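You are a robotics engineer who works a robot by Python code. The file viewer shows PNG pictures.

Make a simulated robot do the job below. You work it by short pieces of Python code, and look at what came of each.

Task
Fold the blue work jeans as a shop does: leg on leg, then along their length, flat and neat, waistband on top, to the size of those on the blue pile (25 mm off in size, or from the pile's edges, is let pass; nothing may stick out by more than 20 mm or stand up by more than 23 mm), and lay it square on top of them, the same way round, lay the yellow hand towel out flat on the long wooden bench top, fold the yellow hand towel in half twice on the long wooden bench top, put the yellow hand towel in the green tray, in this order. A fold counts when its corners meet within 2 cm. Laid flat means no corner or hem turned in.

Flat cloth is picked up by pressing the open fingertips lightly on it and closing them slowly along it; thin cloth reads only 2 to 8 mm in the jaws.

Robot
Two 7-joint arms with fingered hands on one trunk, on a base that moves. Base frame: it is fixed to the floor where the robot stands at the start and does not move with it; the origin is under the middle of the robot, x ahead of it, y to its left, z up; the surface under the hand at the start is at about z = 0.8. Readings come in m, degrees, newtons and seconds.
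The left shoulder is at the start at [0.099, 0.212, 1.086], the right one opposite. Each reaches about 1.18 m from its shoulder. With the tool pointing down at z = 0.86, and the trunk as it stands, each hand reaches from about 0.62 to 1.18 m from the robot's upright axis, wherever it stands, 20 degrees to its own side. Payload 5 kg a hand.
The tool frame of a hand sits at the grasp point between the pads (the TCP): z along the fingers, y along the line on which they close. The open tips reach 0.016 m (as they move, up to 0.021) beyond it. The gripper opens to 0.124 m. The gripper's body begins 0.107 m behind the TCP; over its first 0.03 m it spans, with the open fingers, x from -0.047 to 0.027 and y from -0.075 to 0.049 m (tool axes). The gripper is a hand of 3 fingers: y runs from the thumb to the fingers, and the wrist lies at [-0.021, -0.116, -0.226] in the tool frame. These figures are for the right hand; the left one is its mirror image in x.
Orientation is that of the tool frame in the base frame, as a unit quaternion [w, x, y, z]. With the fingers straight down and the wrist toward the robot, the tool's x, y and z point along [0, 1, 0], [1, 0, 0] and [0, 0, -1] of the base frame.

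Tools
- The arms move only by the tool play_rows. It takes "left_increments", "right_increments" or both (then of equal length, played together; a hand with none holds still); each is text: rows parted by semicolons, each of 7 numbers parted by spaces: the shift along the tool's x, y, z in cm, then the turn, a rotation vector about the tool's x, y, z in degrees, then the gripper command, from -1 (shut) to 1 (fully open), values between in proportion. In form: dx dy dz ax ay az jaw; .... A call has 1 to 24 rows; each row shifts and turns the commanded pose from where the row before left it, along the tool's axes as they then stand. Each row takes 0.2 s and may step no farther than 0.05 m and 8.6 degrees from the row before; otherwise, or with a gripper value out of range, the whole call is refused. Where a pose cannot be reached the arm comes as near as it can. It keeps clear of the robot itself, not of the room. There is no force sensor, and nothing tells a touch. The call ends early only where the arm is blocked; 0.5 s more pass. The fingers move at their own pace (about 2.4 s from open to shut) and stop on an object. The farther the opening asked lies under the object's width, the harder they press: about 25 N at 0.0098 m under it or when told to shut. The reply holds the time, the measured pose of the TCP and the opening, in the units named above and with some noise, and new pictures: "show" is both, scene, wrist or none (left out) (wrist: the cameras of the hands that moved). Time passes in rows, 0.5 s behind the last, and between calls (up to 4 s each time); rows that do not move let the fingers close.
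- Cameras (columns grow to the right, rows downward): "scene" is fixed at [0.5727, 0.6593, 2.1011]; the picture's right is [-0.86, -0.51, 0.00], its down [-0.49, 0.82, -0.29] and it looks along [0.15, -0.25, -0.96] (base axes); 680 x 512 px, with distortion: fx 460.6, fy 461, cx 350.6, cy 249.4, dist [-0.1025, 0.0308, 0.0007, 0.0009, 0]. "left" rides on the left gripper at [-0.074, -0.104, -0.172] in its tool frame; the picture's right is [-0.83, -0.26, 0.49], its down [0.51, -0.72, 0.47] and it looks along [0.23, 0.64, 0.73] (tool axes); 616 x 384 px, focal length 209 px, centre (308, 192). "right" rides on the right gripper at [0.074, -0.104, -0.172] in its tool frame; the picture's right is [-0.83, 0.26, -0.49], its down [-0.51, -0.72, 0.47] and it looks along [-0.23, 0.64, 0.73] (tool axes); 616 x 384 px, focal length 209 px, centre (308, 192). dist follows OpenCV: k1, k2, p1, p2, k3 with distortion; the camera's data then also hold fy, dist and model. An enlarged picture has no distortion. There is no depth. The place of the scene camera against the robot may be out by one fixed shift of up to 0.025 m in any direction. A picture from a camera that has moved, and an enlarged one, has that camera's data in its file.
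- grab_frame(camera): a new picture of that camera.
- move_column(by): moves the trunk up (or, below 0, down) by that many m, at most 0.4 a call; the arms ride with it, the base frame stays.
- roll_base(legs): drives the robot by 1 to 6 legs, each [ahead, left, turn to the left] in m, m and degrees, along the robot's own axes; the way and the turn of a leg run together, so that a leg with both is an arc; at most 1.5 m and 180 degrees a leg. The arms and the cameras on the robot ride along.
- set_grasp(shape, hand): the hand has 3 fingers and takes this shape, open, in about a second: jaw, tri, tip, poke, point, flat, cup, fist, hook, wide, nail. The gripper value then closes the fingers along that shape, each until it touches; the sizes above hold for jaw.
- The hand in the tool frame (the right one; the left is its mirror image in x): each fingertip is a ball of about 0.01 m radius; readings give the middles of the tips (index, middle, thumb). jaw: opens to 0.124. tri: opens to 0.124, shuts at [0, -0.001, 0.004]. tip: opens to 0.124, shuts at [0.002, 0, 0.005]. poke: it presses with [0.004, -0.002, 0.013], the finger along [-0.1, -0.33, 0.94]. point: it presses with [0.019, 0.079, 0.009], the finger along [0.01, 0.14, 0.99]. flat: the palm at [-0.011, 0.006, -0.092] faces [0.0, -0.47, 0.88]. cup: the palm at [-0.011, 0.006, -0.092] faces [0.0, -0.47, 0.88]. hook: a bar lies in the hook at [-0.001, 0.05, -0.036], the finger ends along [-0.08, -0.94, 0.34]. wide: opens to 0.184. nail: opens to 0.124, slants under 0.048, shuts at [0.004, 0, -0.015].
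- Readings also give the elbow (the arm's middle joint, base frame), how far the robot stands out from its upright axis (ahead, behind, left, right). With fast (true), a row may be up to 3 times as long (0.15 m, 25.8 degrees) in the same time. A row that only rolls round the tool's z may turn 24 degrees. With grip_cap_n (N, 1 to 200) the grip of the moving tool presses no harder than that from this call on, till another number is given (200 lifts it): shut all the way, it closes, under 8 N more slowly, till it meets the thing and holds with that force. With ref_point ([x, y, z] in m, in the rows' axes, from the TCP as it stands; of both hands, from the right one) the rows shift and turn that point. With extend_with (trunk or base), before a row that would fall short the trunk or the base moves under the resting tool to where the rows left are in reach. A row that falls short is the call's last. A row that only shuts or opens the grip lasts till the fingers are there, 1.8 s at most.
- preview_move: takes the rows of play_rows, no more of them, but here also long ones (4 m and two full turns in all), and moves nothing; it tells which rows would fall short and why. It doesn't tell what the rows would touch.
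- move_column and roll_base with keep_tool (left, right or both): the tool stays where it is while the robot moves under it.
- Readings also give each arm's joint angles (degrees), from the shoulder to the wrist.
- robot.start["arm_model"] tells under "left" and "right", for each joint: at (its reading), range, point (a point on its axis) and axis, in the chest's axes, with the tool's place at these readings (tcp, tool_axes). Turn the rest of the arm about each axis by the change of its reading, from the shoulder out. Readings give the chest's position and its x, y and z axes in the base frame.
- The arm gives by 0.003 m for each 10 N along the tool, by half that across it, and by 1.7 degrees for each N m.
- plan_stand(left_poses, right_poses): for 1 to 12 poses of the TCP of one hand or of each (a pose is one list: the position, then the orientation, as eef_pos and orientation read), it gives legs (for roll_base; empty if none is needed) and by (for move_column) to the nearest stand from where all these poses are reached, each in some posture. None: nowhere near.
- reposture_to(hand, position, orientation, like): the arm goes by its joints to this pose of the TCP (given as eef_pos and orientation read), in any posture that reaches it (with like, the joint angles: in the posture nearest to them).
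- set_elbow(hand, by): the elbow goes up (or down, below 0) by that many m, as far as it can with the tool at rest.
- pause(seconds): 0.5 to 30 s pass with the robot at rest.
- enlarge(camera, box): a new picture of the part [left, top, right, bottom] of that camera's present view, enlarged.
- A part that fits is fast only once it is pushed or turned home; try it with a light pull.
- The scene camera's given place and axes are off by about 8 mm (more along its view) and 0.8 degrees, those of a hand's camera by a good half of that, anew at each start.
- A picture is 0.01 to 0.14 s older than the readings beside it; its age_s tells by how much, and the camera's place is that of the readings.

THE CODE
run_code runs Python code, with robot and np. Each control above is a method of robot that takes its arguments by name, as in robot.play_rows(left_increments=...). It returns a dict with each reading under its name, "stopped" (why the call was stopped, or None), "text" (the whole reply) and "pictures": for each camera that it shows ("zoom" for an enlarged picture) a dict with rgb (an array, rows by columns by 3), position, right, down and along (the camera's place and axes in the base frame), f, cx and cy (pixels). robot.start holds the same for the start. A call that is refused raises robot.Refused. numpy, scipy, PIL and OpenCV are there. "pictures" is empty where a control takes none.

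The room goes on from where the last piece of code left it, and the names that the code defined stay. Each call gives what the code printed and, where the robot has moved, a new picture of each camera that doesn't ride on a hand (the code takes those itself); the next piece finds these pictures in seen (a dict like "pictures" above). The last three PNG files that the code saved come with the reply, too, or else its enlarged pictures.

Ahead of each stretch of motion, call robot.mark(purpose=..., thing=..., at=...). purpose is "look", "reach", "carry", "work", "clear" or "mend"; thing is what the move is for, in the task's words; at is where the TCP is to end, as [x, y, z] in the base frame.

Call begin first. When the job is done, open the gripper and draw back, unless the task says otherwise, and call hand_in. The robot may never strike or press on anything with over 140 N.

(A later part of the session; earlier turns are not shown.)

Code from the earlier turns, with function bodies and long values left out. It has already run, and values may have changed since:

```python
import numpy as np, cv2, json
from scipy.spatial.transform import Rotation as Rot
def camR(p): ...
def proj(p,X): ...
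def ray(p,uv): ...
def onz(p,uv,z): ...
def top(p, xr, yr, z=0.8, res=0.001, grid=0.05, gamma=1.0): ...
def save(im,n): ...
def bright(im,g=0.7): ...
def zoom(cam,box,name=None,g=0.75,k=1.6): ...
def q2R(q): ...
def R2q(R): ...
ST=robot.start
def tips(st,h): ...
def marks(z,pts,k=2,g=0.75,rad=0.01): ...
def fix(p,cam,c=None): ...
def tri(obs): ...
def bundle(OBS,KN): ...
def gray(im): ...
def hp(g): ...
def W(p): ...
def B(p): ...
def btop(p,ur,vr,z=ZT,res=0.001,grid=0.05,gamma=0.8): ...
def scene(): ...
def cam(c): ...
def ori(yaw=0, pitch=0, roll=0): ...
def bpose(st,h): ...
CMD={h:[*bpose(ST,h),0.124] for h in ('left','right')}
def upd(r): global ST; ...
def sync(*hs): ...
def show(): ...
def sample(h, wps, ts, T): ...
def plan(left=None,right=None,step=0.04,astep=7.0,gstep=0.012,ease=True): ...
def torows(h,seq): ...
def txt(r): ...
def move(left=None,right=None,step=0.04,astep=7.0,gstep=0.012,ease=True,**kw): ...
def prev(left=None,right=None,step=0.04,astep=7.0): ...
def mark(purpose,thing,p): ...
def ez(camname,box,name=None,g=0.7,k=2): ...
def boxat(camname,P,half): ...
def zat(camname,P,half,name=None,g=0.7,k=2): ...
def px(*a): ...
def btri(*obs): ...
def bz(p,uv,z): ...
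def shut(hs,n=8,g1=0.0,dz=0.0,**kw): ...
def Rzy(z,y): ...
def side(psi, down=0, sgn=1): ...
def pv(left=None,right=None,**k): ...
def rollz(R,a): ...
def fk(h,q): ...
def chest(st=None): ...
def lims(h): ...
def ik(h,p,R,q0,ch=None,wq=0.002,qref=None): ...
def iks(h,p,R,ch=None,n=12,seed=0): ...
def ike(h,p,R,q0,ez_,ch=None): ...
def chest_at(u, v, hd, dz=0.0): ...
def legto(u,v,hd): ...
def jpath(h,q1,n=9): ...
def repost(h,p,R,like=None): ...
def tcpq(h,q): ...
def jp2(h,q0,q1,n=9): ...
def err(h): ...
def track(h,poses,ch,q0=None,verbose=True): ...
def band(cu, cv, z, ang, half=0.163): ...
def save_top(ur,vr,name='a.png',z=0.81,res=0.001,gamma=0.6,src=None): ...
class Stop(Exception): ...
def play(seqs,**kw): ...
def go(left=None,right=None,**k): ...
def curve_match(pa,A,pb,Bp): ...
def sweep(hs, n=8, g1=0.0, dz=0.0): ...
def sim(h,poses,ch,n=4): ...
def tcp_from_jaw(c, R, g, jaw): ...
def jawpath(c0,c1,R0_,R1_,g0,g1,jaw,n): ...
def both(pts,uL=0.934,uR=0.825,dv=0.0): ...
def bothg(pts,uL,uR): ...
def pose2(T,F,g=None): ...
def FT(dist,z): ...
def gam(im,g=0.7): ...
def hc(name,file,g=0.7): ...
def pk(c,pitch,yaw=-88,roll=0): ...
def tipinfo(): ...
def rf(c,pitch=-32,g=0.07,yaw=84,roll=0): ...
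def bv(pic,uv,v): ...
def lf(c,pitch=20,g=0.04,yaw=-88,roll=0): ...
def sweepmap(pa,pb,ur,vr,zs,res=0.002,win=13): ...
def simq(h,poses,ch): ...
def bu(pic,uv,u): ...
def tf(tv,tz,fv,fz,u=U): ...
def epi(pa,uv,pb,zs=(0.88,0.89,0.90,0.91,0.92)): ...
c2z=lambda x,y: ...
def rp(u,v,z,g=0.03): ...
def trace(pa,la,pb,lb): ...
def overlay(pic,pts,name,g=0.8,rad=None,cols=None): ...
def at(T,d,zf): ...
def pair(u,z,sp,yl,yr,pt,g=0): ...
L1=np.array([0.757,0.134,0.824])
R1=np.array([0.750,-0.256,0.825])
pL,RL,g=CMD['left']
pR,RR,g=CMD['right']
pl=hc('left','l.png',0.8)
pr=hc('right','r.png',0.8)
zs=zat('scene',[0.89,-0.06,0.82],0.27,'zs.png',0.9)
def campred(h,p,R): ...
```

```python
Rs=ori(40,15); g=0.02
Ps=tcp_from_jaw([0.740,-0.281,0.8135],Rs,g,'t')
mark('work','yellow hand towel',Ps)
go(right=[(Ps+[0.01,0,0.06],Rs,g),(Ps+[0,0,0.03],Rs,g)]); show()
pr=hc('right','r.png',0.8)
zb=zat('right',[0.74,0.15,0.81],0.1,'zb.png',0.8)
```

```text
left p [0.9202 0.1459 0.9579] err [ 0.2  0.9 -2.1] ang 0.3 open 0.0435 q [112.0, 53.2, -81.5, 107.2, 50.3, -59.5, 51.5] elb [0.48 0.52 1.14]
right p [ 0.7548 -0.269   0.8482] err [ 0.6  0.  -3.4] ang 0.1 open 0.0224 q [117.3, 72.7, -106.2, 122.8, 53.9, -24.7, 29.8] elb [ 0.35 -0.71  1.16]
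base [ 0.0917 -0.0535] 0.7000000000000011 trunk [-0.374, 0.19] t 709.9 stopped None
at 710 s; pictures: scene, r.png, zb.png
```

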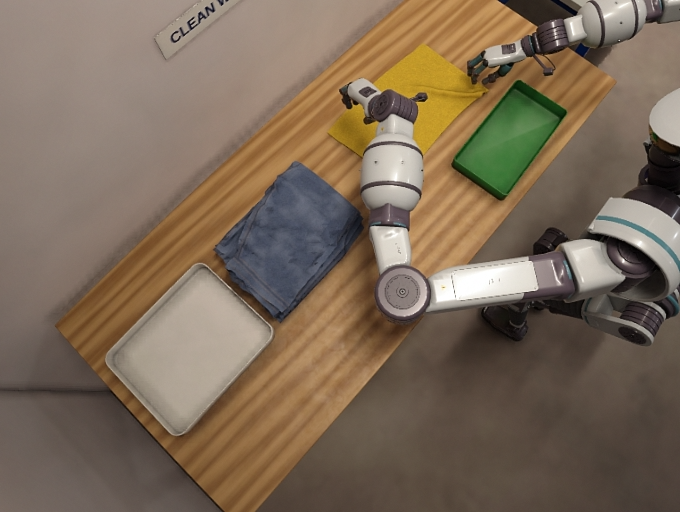

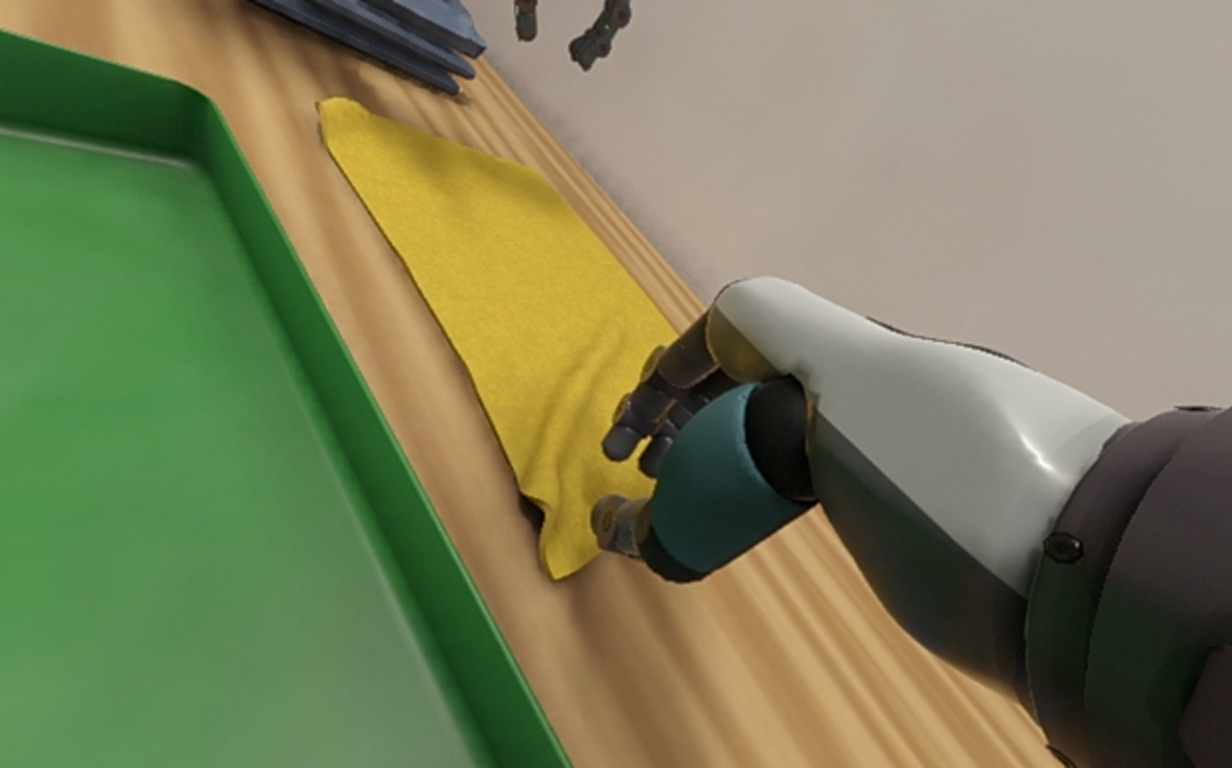

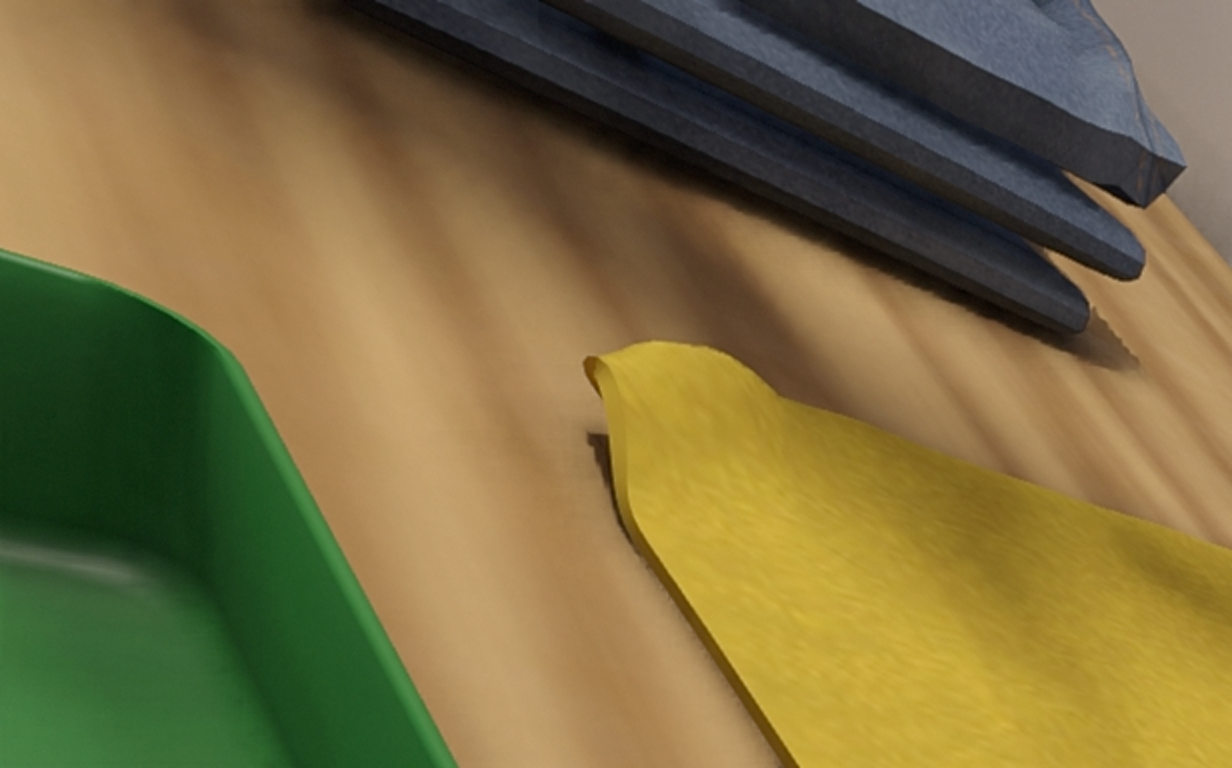

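```python
Rl=ori(-40,10); pl0=CMD['left'][0]; pl1=np.array([0.742,0.165,0.885])
from scipy.spatial.transform import Slerp
def lerp(a,b,t):
    R=Slerp([0,1],Rot.from_matrix([a[1],b[1]]))(t).as_matrix(); return (a[0]+(b[0]-a[0])*t,R,a[2]+(b[2]-a[2])*t)
Pc=Ps+[0,0,0.002]
rs=[(Pc+[0,0,0.02],Rs,g),(Pc+[0,0,0.01],Rs,g),(Pc+[0,0,0.003],Rs,g),(Pc,Rs,g),(Pc,Rs,g)]+[(Pc+np.array([0.004,-0.013,0])*(i+1)/4,Rs,g) for i in range(4)]
e=rs[-1][0]; rs+=[(e,Rs,g),(e+[0,0,0.01],Rs,g),(e+[0,0,0.03],Rs,g),(e+[0.003,0,0.05],Rs,g)]
n=len(rs); a=CMD['left']; b=(pl1,Rl,0.03)
ls=[lerp(a,b,min(1,0.5-0.5*np.cos(np.pi*min(1,(i+1)/10)))) for i in range(n)]
print(pv([b],None))
play({'left':ls,'right':rs}); show()
za=zat('left',[0.74,0.16,0.81],0.07,'za.png',0.8)
zb=zat('right',[0.76,-0.25,0.81],0.09,'zb.png',0.8)
zc=zat('right',[0.735,0.16,0.81],0.06,'zc.png',0.8)
```

```text
6 rows: every row is in reach
left p [0.7429 0.1665 0.8867] err [0.9 1.5 1.7] ang 0.3 open 0.031 q [106.6, 71.9, -87.2, 124.1, 65.9, -38.2, 19.9] elb [0.34 0.6  1.14]
right p [ 0.7607 -0.283   0.8707] err [-0.5 -0.9 -2.9] ang 0.1 open 0.0206 q [120.2, 74.0, -106.5, 122.2, 61.7, -25.3, 23.2] elb [ 0.34 -0.72  1.17]
base [ 0.0916 -0.0534] 0.7000000000000011 trunk [-0.379, 0.184] t 713.5 stopped None
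at 714 s; pictures: scene, za.png, zb.png, zc.png
```

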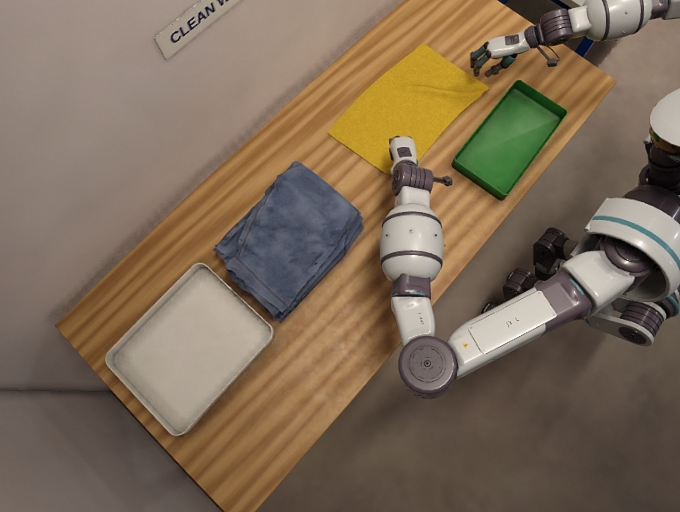

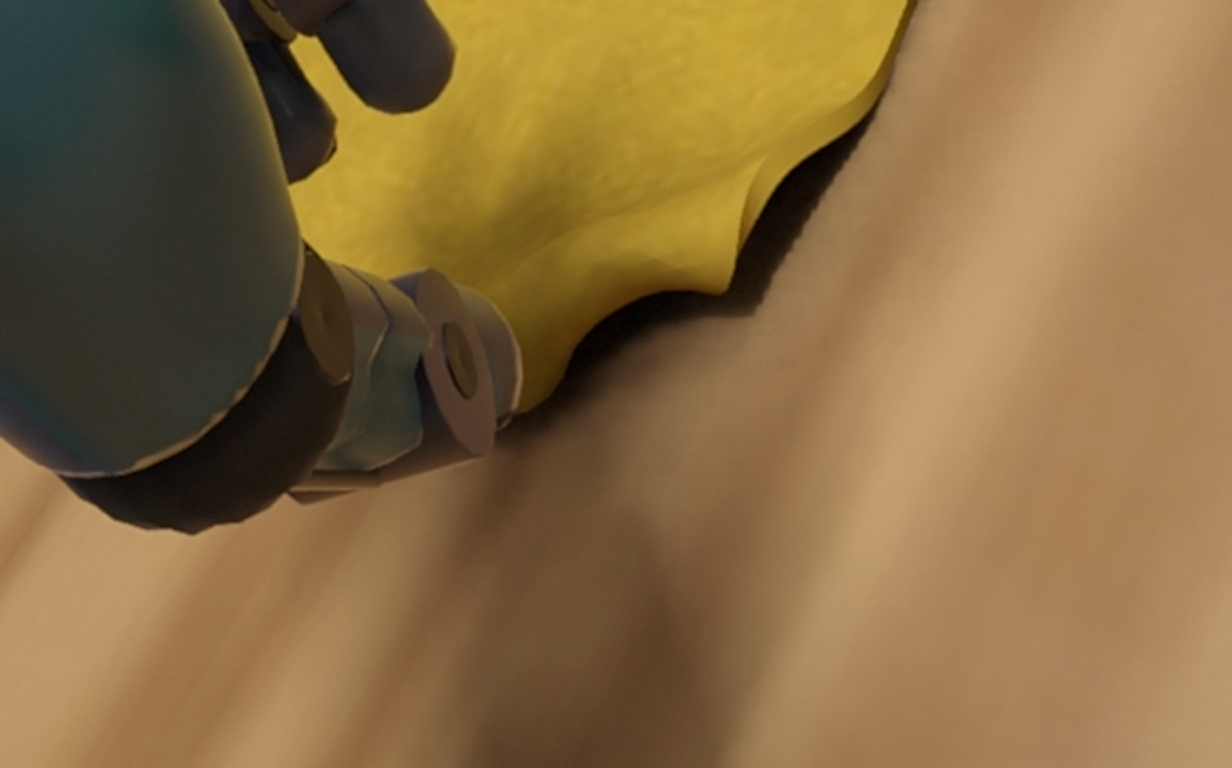

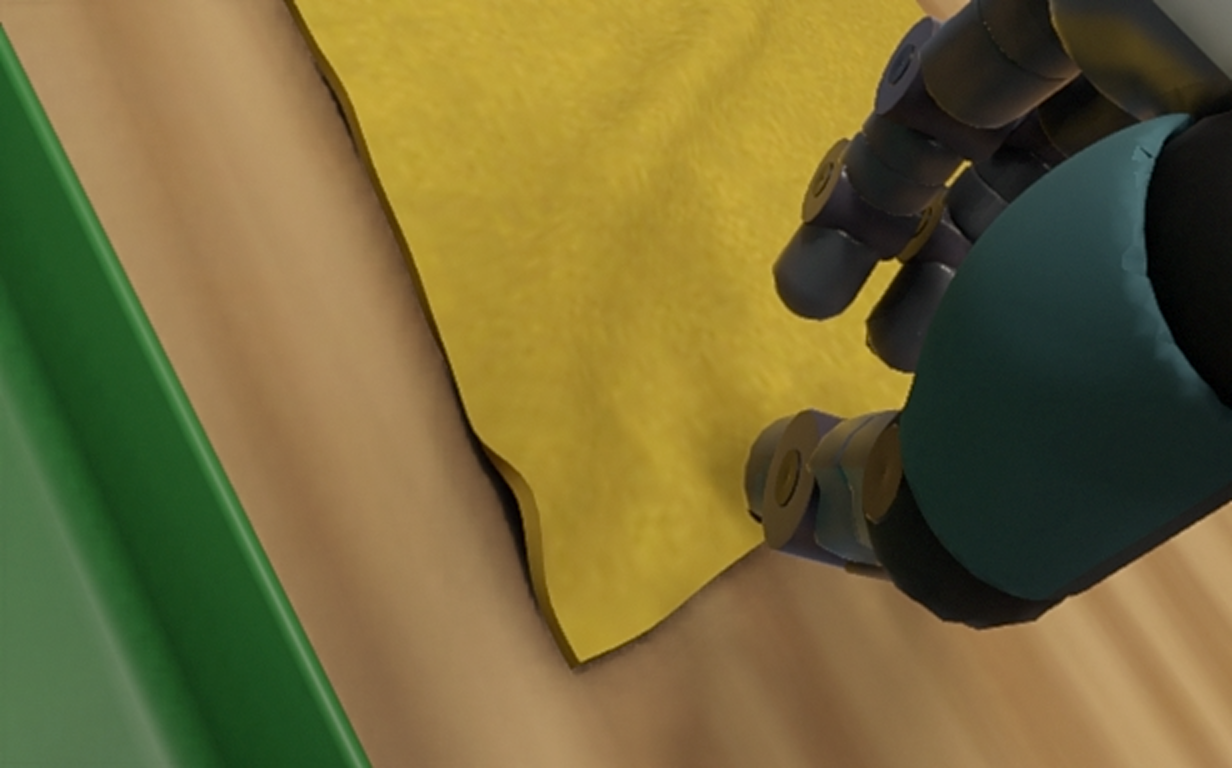

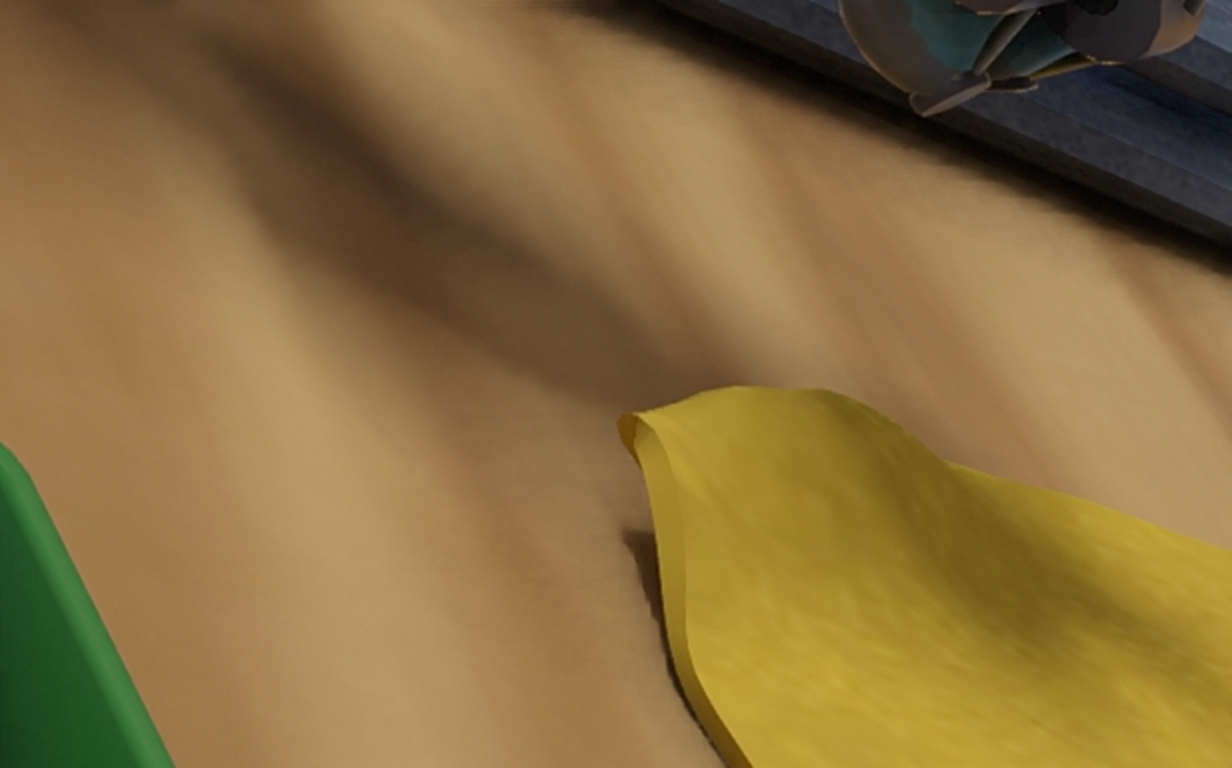

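```python
print('long'); trace(za,[(728,288),(738,245),(752,190),(790,145),(850,112),(885,60)],zc,[(640,462),(622,425),(636,414),(655,440),(672,520),(676,600),(685,670),(735,765)])
print('short'); trace(za,[(690,291),(640,298),(590,330),(565,378),(530,408)],zc,[(622,425),(650,410),(700,392),(740,386),(830,390),(890,420),(945,462)])
for z in (0.802,): print('shadow tip',bz(za,(754,316),z).round(4),bz(zc,(622,530),z).round(4))
print([B(t).round(4) for t in tips(ST,'left')])
```

```text
long
(728, 288) [0.736  0.1324 0.8004] 0.0 [673. 549.]
(738, 245) [0.7272 0.1293 0.8184] 0.0 [625. 423.]
(752, 190) [0.727  0.1202 0.8228] 0.0 [646. 427.]
(790, 145) [0.7222 0.1113 0.8265] 0.0 [626. 422.]
(850, 112) [0.7265 0.0931 0.8062] 0.0 [681. 640.]
(885, 60) [0.7239 0.0814 0.808 ] 0.0 [685. 670.]
short
(690, 291) [0.7327 0.1398 0.8165] 0.0 [648. 411.]
(640, 298) [0.7395 0.1451 0.8189] 1.0 [693. 395.]
(590, 330) [0.7465 0.1539 0.8179] 0.0 [729. 388.]
(565, 378) [0.7491 0.1631 0.8138] 0.0 [726. 388.]
(530, 408) [0.754  0.1707 0.812 ] 0.0 [746. 386.]
shadow tip [0.7277 0.1359 0.802 ] [0.7289 0.1304 0.802 ]
[array([0.7568, 0.1439, 0.8867]), array([0.7725, 0.1619, 0.8858]), array([0.7234, 0.1822, 0.8796])]
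at 714 s; pictures: none, as the robot has not moved
```

```python
Rf=ori(-35,-12); g=0.07
F0=np.array([0.776,0.119,0.8135]); dd=np.array([np.cos(np.radians(-35)),np.sin(np.radians(-35)),0])
P0=tcp_from_jaw(F0,Rf,g,'f')
mark('mend','yellow hand towel',P0+dd*0.045)
go(left=[(P0+[0,0,0.03],Rf,g),(P0+[0,0,0.008],Rf,g)],step=0.02)
go(left=[(P0,Rf,g),(P0+dd*0.045,Rf,g)],step=0.007)
show(); print([B(t).round(4) for t in tips(ST,'left')])
za=zat('left',[0.76,0.14,0.81],0.08,'za.png',0.8)
zc=zat('right',[0.755,0.14,0.81],0.07,'zc.png',0.8)
```

```text
left p [0.7788 0.1177 0.8284] err [ 1.2 -0.1  0.7] ang 0.2 open 0.0691 q [109.8, 53.7, -90.4, 111.5, 69.8, -60.7, 25.9] elb [0.47 0.53 1.13]
right p [ 0.7607 -0.2831  0.8705] err [-0.5 -1.  -3.1] ang 0.1 open 0.0206 q [120.0, 73.9, -106.5, 122.1, 61.5, -25.2, 23.4] elb [ 0.35 -0.71  1.17]
base [ 0.0916 -0.0535] 0.7000000000000011 trunk [-0.379, 0.184] t 717.2 stopped None
[array([0.8093, 0.0862, 0.8142]), array([0.8226, 0.1058, 0.8135]), array([0.7411, 0.1433, 0.8356])]
at 717 s; pictures: scene, za.png, zc.png
```

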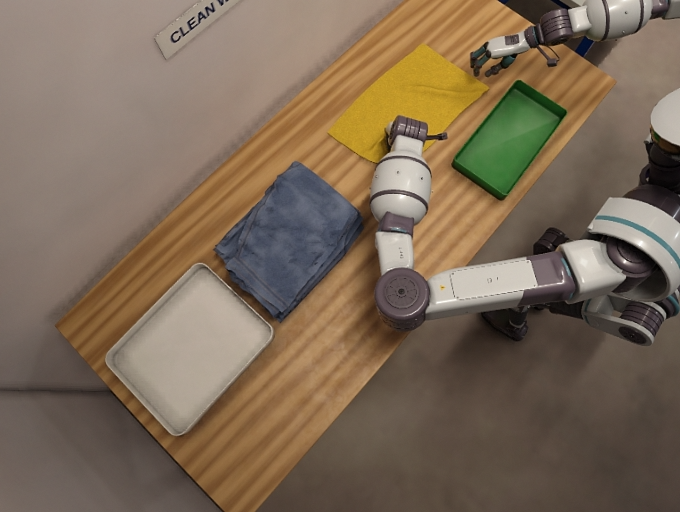

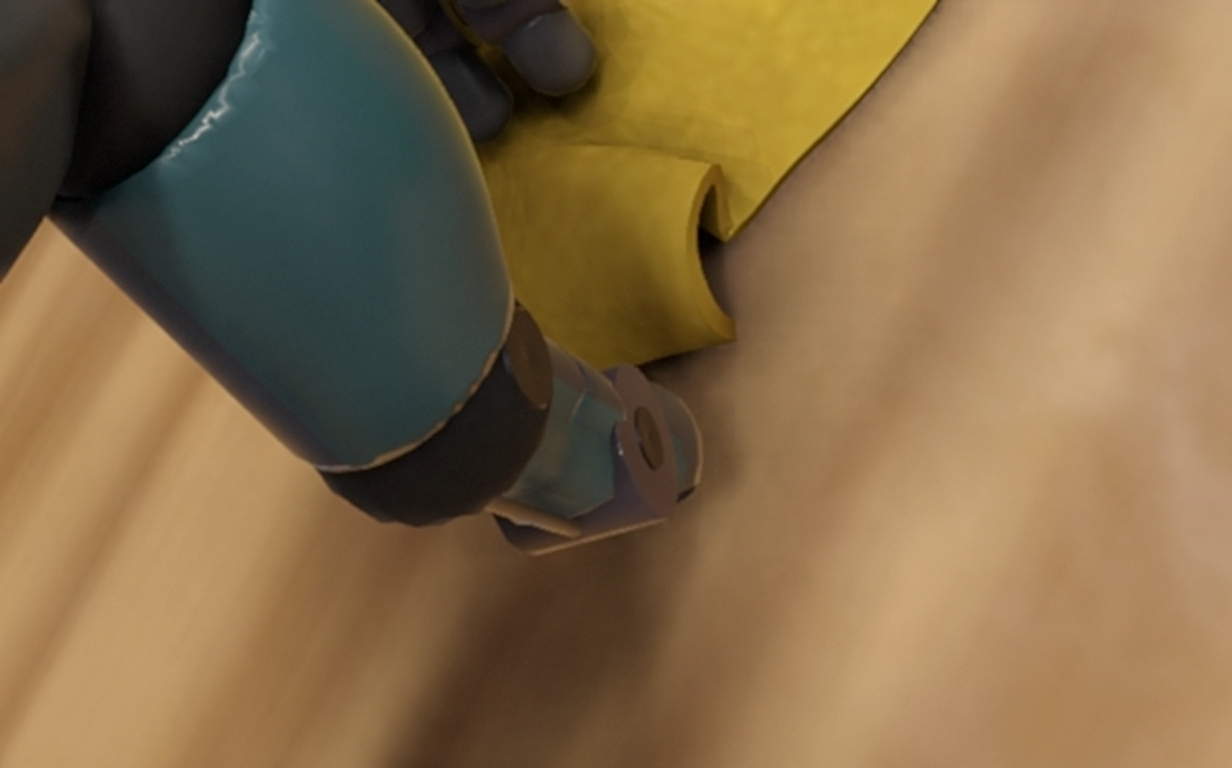

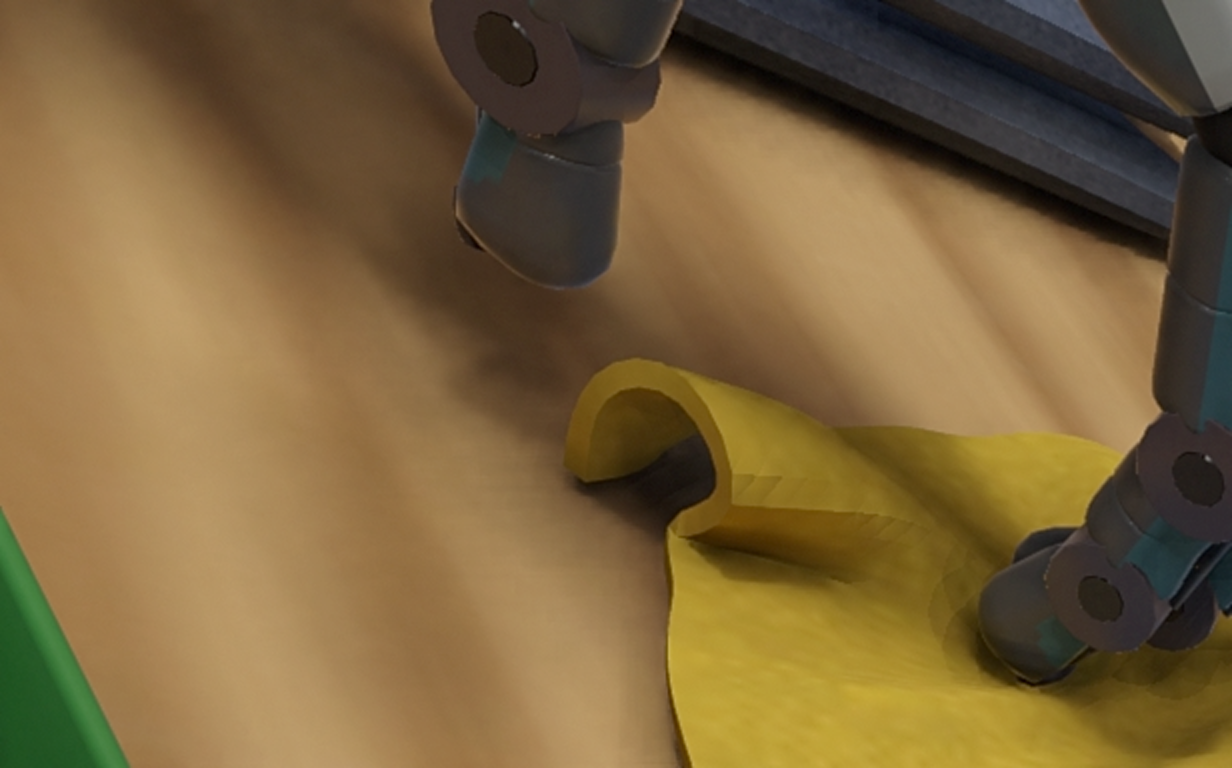

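```python
print('tip',btri((za,(735,338)),(zc,(580,480))))
print('base',btri((za,(730,238)),(zc,(669,527))))
print('long'); trace(za,[(720,318),(700,285),(690,245),(695,200),(712,172)],zc,[(578,475),(580,430),(605,385),(635,372),(680,388),(715,440),(724,490),(700,522)])
print('short'); trace(za,[(690,349),(650,360),(605,369)],zc,[(582,482),(610,478),(650,466),(700,432)])
zs=zat('scene',[0.8,0.12,0.81],0.12,'zs.png',0.9)
pl=hc('left','l.png',0.8); pr=hc('right','r.png',0.8)
```

```text
tip (array([0.745 , 0.1196, 0.8018]), [array([1., 1.]), array([ 1., -0.])])
base (array([0.7535, 0.1017, 0.8066]), [array([3., 2.]), array([ 5., -0.])])
long
(720, 318) [0.7444 0.1161 0.8191] 0.0 [600. 395.]
(700, 285) [0.7483 0.112  0.8265] 1.0 [641. 374.]
(690, 245) [0.7538 0.1062 0.8267] 0.0 [690. 403.]
(695, 200) [0.7565 0.0982 0.8256] 12.0 [715. 440.]
(712, 172) [0.7544 0.0919 0.8286] 16.2 [715. 440.]
short
(690, 349) [0.753  0.1264 0.8015] 0.0 [621. 475.]
(650, 360) [0.7597 0.1328 0.8021] 1.0 [654. 464.]
(605, 369) [0.7665 0.1392 0.8048] 2.0 [686. 442.]
at 717 s; pictures: zs.png, l.png, r.png
```

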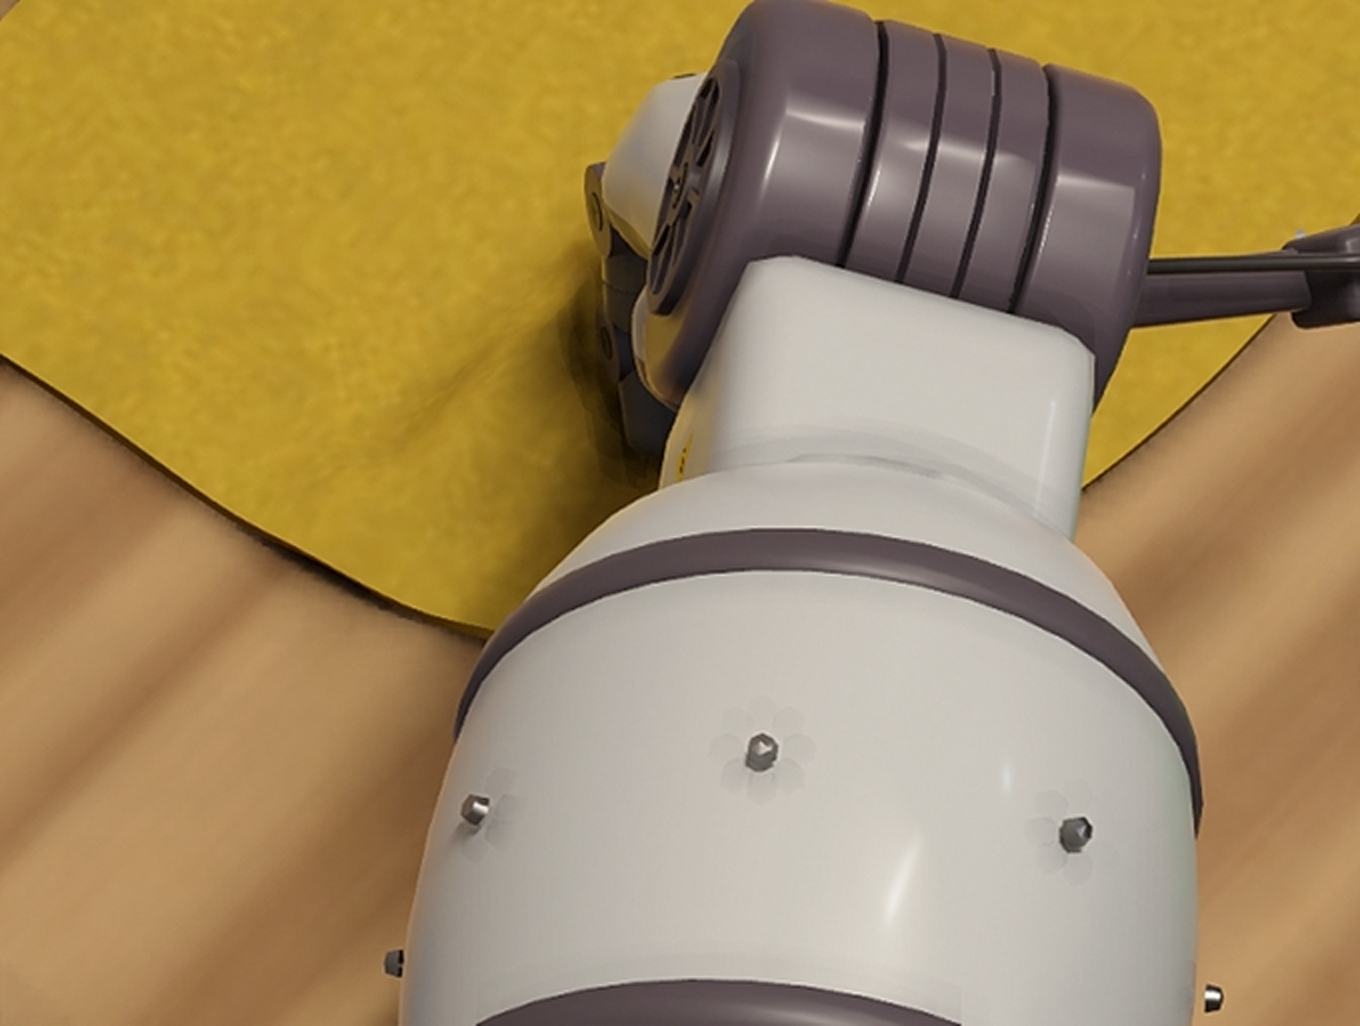

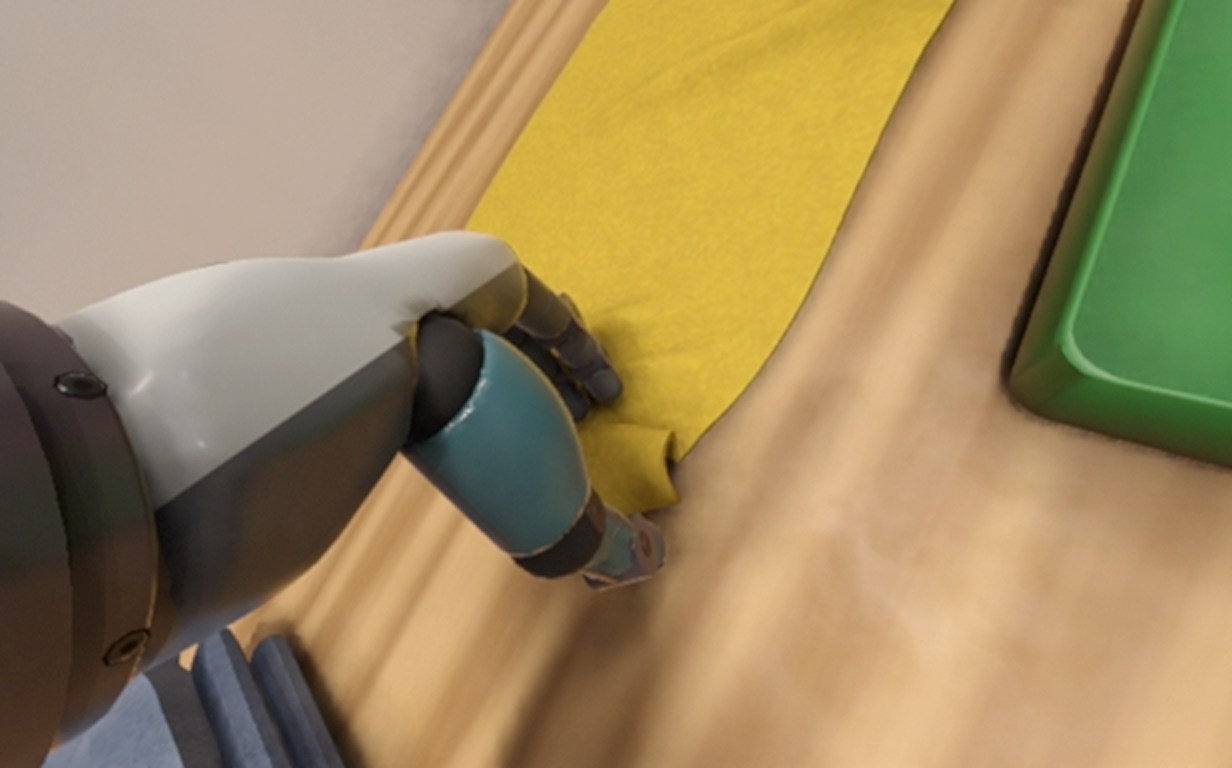

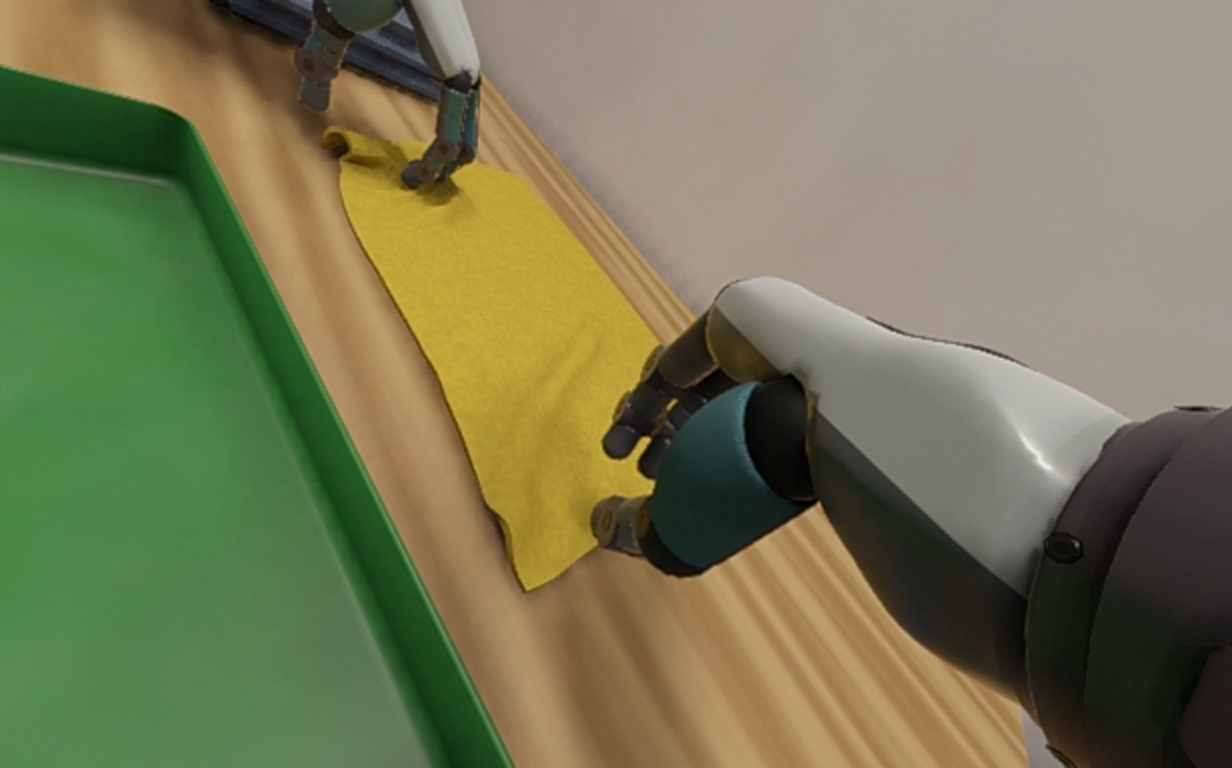

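```python
F=np.array([0.8155,0.096,0.8138])
w=[pose2([0.749,0.141,0.828],F),pose2([0.758,0.132,0.820],F),pose2([0.7685,0.1215,0.8135],F)]
go(left=w,step=0.004,astep=2.5,gstep=0.006)
show(); print([B(t).round(4) for t in tips(ST,'left')])
za=zat('left',[0.76,0.12,0.81],0.07,'za.png',0.8)
zc=zat('right',[0.765,0.12,0.81],0.06,'zc.png',0.8)
```

```text
left p [0.7926 0.1102 0.8183] err [0.7 1.3 0.7] ang 0.3 open 0.029 q [103.0, 57.6, -87.7, 116.7, 50.9, -50.3, 40.7] elb [0.44 0.54 1.1 ]
right p [ 0.7608 -0.2831  0.8705] err [-0.4 -1.  -3.1] ang 0.1 open 0.0206 q [120.0, 73.9, -106.5, 122.1, 61.5, -25.2, 23.3] elb [ 0.35 -0.71  1.17]
base [ 0.0916 -0.0535] 0.7000000000000011 trunk [-0.379, 0.184] t 719.4 stopped None
[array([0.8009, 0.0964, 0.8168]), array([0.8192, 0.1135, 0.8165]), array([0.7809, 0.1147, 0.8187])]
at 720 s; pictures: scene, za.png, zc.png
```

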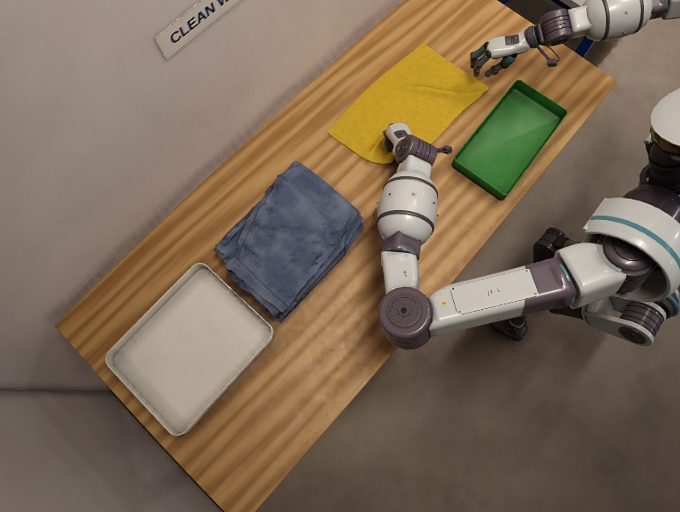

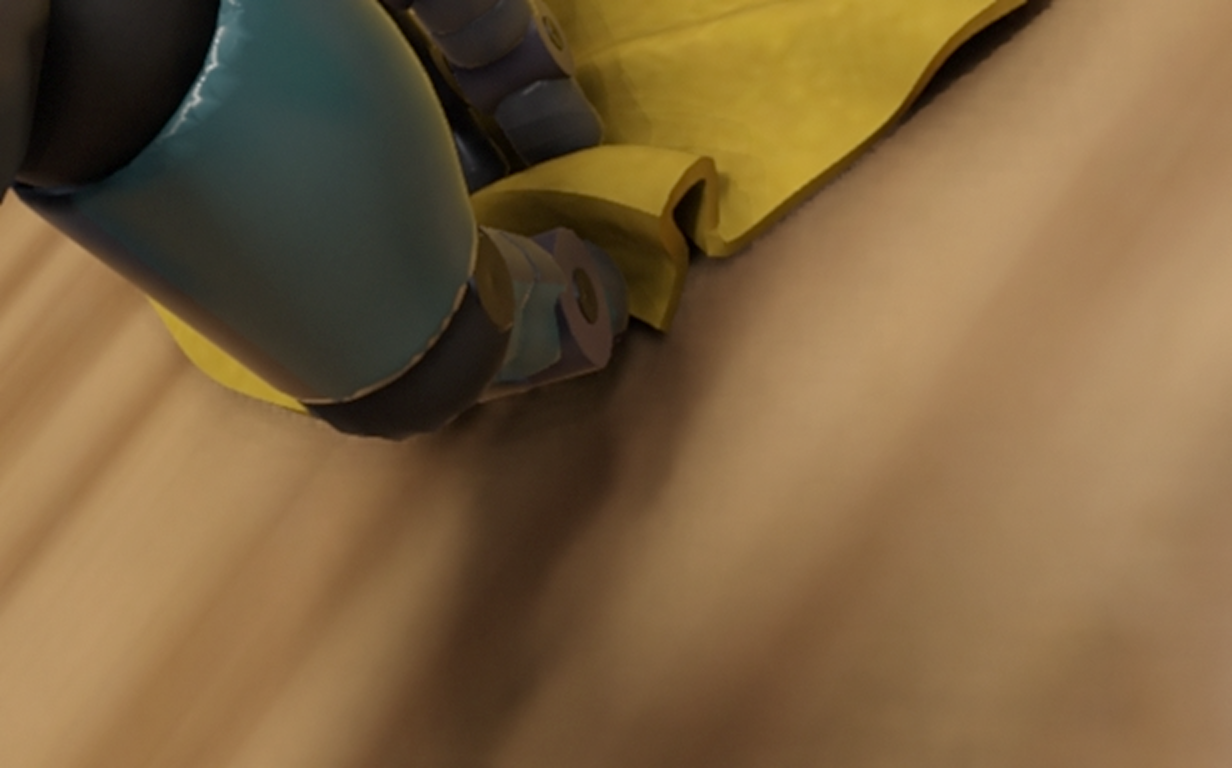

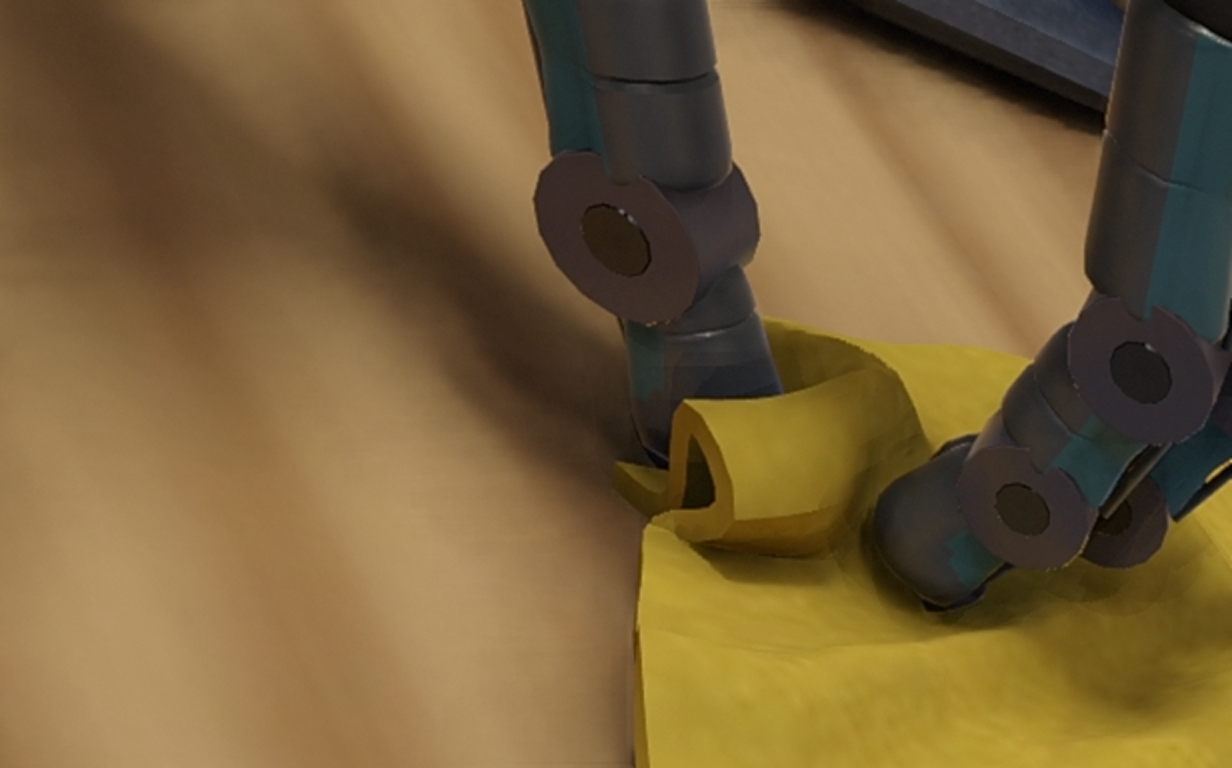

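```python
tp=btri((za,(665,331)),(zc,(613,472))); print(tp)
T0=np.array([0.7685,0.1215,0.8128])
hd=np.array([np.cos(np.radians(-28)),np.sin(np.radians(-28)),0])
def at(T,d,dz,yaw):
    F=T+np.array([np.cos(np.radians(yaw)),np.sin(np.radians(yaw)),0])*d; F[2]+=dz; return pose2(T,F)
mark('mend','yellow hand towel',[0.76,0.16,0.82])
go(left=[at(T0,0.053,0.006,-29),at(T0+[-0.006,0.012,0],0.053,0.013,-32),at(T0+[-0.022,0.036,0],0.053,0.014,-38)],step=0.006,astep=3)
show(); print([B(t).round(4) for t in tips(ST,'left')])
za=zat('left',[0.75,0.14,0.81],0.07,'za.png',0.8)
zc=zat('right',[0.755,0.14,0.81],0.06,'zc.png',0.8)
```

```text
(array([0.762 , 0.1073, 0.8037]), [array([3., 3.]), array([ 6., -1.])])
left p [0.7661 0.1436 0.8255] err [-0.4  1.7  1.9] ang 0.3 open 0.0342 q [98.2, 68.6, -87.9, 121.0, 45.3, -28.1, 34.0] elb [0.36 0.6  1.11]
right p [ 0.7606 -0.2829  0.8707] err [-0.6 -0.8 -2.9] ang 0.1 open 0.0206 q [120.0, 73.9, -106.5, 122.1, 61.6, -25.1, 23.3] elb [ 0.35 -0.71  1.17]
base [ 0.0916 -0.0534] 0.7000000000000011 trunk [-0.379, 0.184] t 722.6 stopped None
[array([0.7833, 0.1204, 0.8281]), array([0.7976, 0.1394, 0.8301]), array([0.7469, 0.1601, 0.8135])]
at 723 s; pictures: scene, za.png, zc.png
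```

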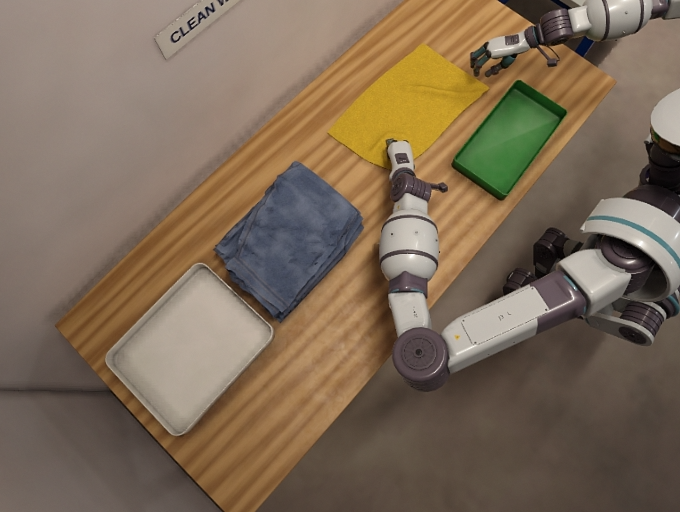

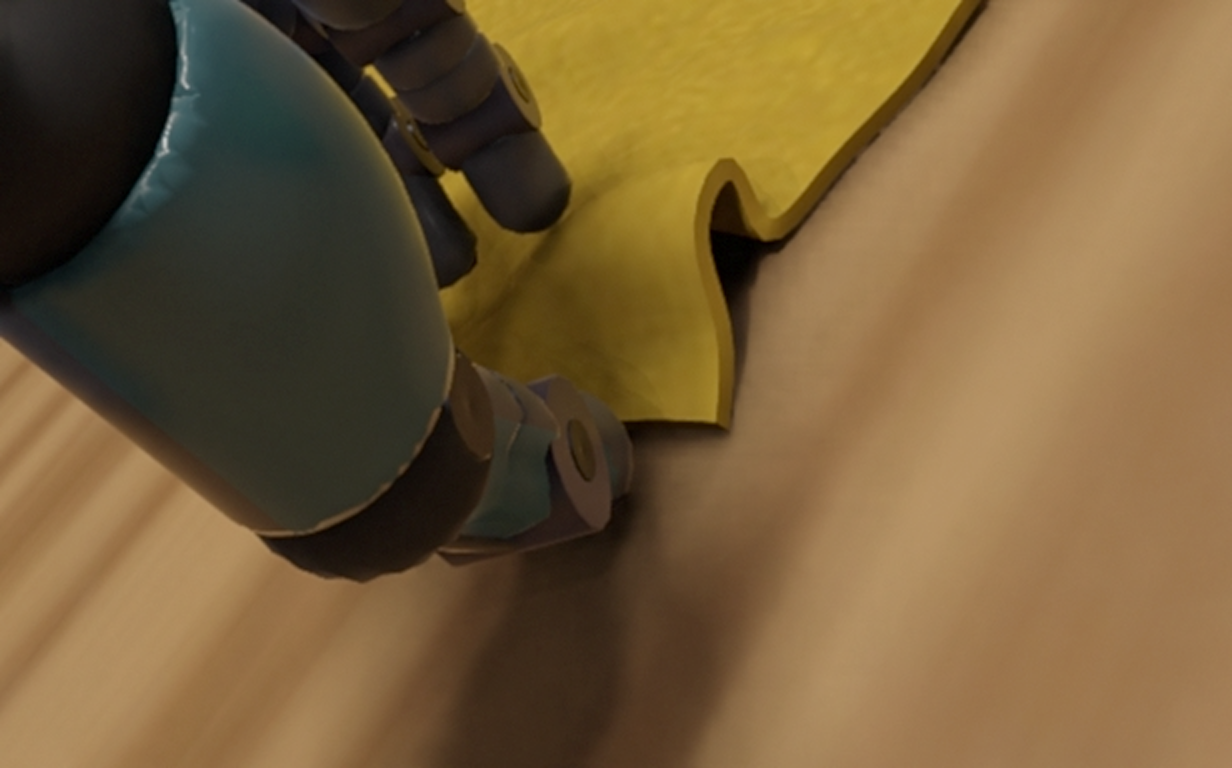

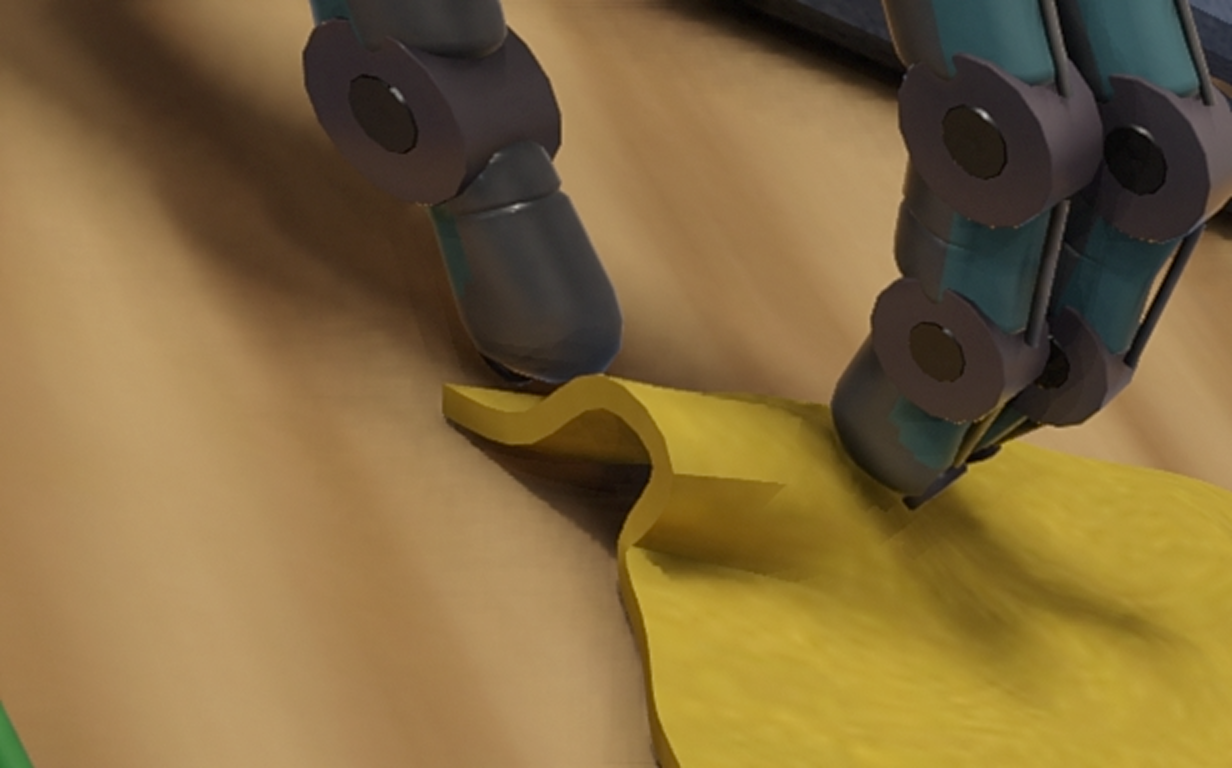

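```python
tp=btri((za,(724,426)),(zc,(445,400))); print(tp)
print('base',btri((za,(778,236)),(zc,(622,555))), 'top',btri((za,(727,162)),(zc,(665,470))))
print('short',bz(za,(630,421),0.805).round(4))
t=tp[0]; s=bz(za,(630,421),0.805); es=(s-t); es[2]=0; es/=np.linalg.norm(es); en=np.array([es[1],-es[0],0])
T0=t+es*0.014+en*0.011; T0[2]=0.8115; print(T0,es)
Tu=T0.copy(); Tu[2]=0.826
Tc=np.array([0.747,0.160,0.826])
T1=np.array([0.739,0.178,0.8115])
go(left=[at(Tc,0.053,0.014,-40),at(Tu,0.053,0.016,-45),at(T0,0.053,0.018,-45)],step=0.007,astep=3)
print([B(t).round(4) for t in tips(ST,'left')],err('left'))
go(left=[at(T1,0.053,0.018,-45)],step=0.006,astep=3)
show(); print([B(t).round(4) for t in tips(ST,'left')])
za=zat('left',[0.75,0.15,0.81],0.07,'za.png',0.8)
zc=zat('right',[0.755,0.15,0.81],0.06,'zc.png',0.8)
```

```text
(array([0.7314, 0.1365, 0.8027]), [array([-1., -0.]), array([-1.,  0.])])
base (array([0.7436, 0.0989, 0.8046]), [array([-2., -1.]), array([-3.,  1.])]) top (array([0.7467, 0.0958, 0.8214]), [array([4., 2.]), array([ 6., -3.])])
short [0.7479 0.1437 0.805 ]
[0.7486 0.132  0.8115] [0.9177 0.3972 0.    ]
[array([0.7809, 0.0901, 0.8313]), array([0.798 , 0.1063, 0.8321]), array([0.7497, 0.1329, 0.8132])] [0.0004 0.0009 0.0027]
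left p [0.7569 0.1611 0.8276] err [0.2 0.8 3.4] ang 0.1 open 0.0367 q [104.8, 72.0, -96.6, 119.2, 62.1, -16.4, 14.1] elb [0.34 0.6  1.13]
right p [ 0.7603 -0.2834  0.8711] err [-0.9 -1.3 -2.5] ang 0.1 open 0.0206 q [120.2, 74.0, -106.4, 122.2, 61.9, -25.3, 23.1] elb [ 0.34 -0.71  1.18]
base [ 0.0916 -0.0534] 0.7000000000000011 trunk [-0.379, 0.184] t 727.2 stopped None
[array([0.7709, 0.1361, 0.8321]), array([0.7881, 0.1523, 0.8329]), array([0.7383, 0.1787, 0.8151])]
at 727 s; pictures: scene, za.png, zc.png
```

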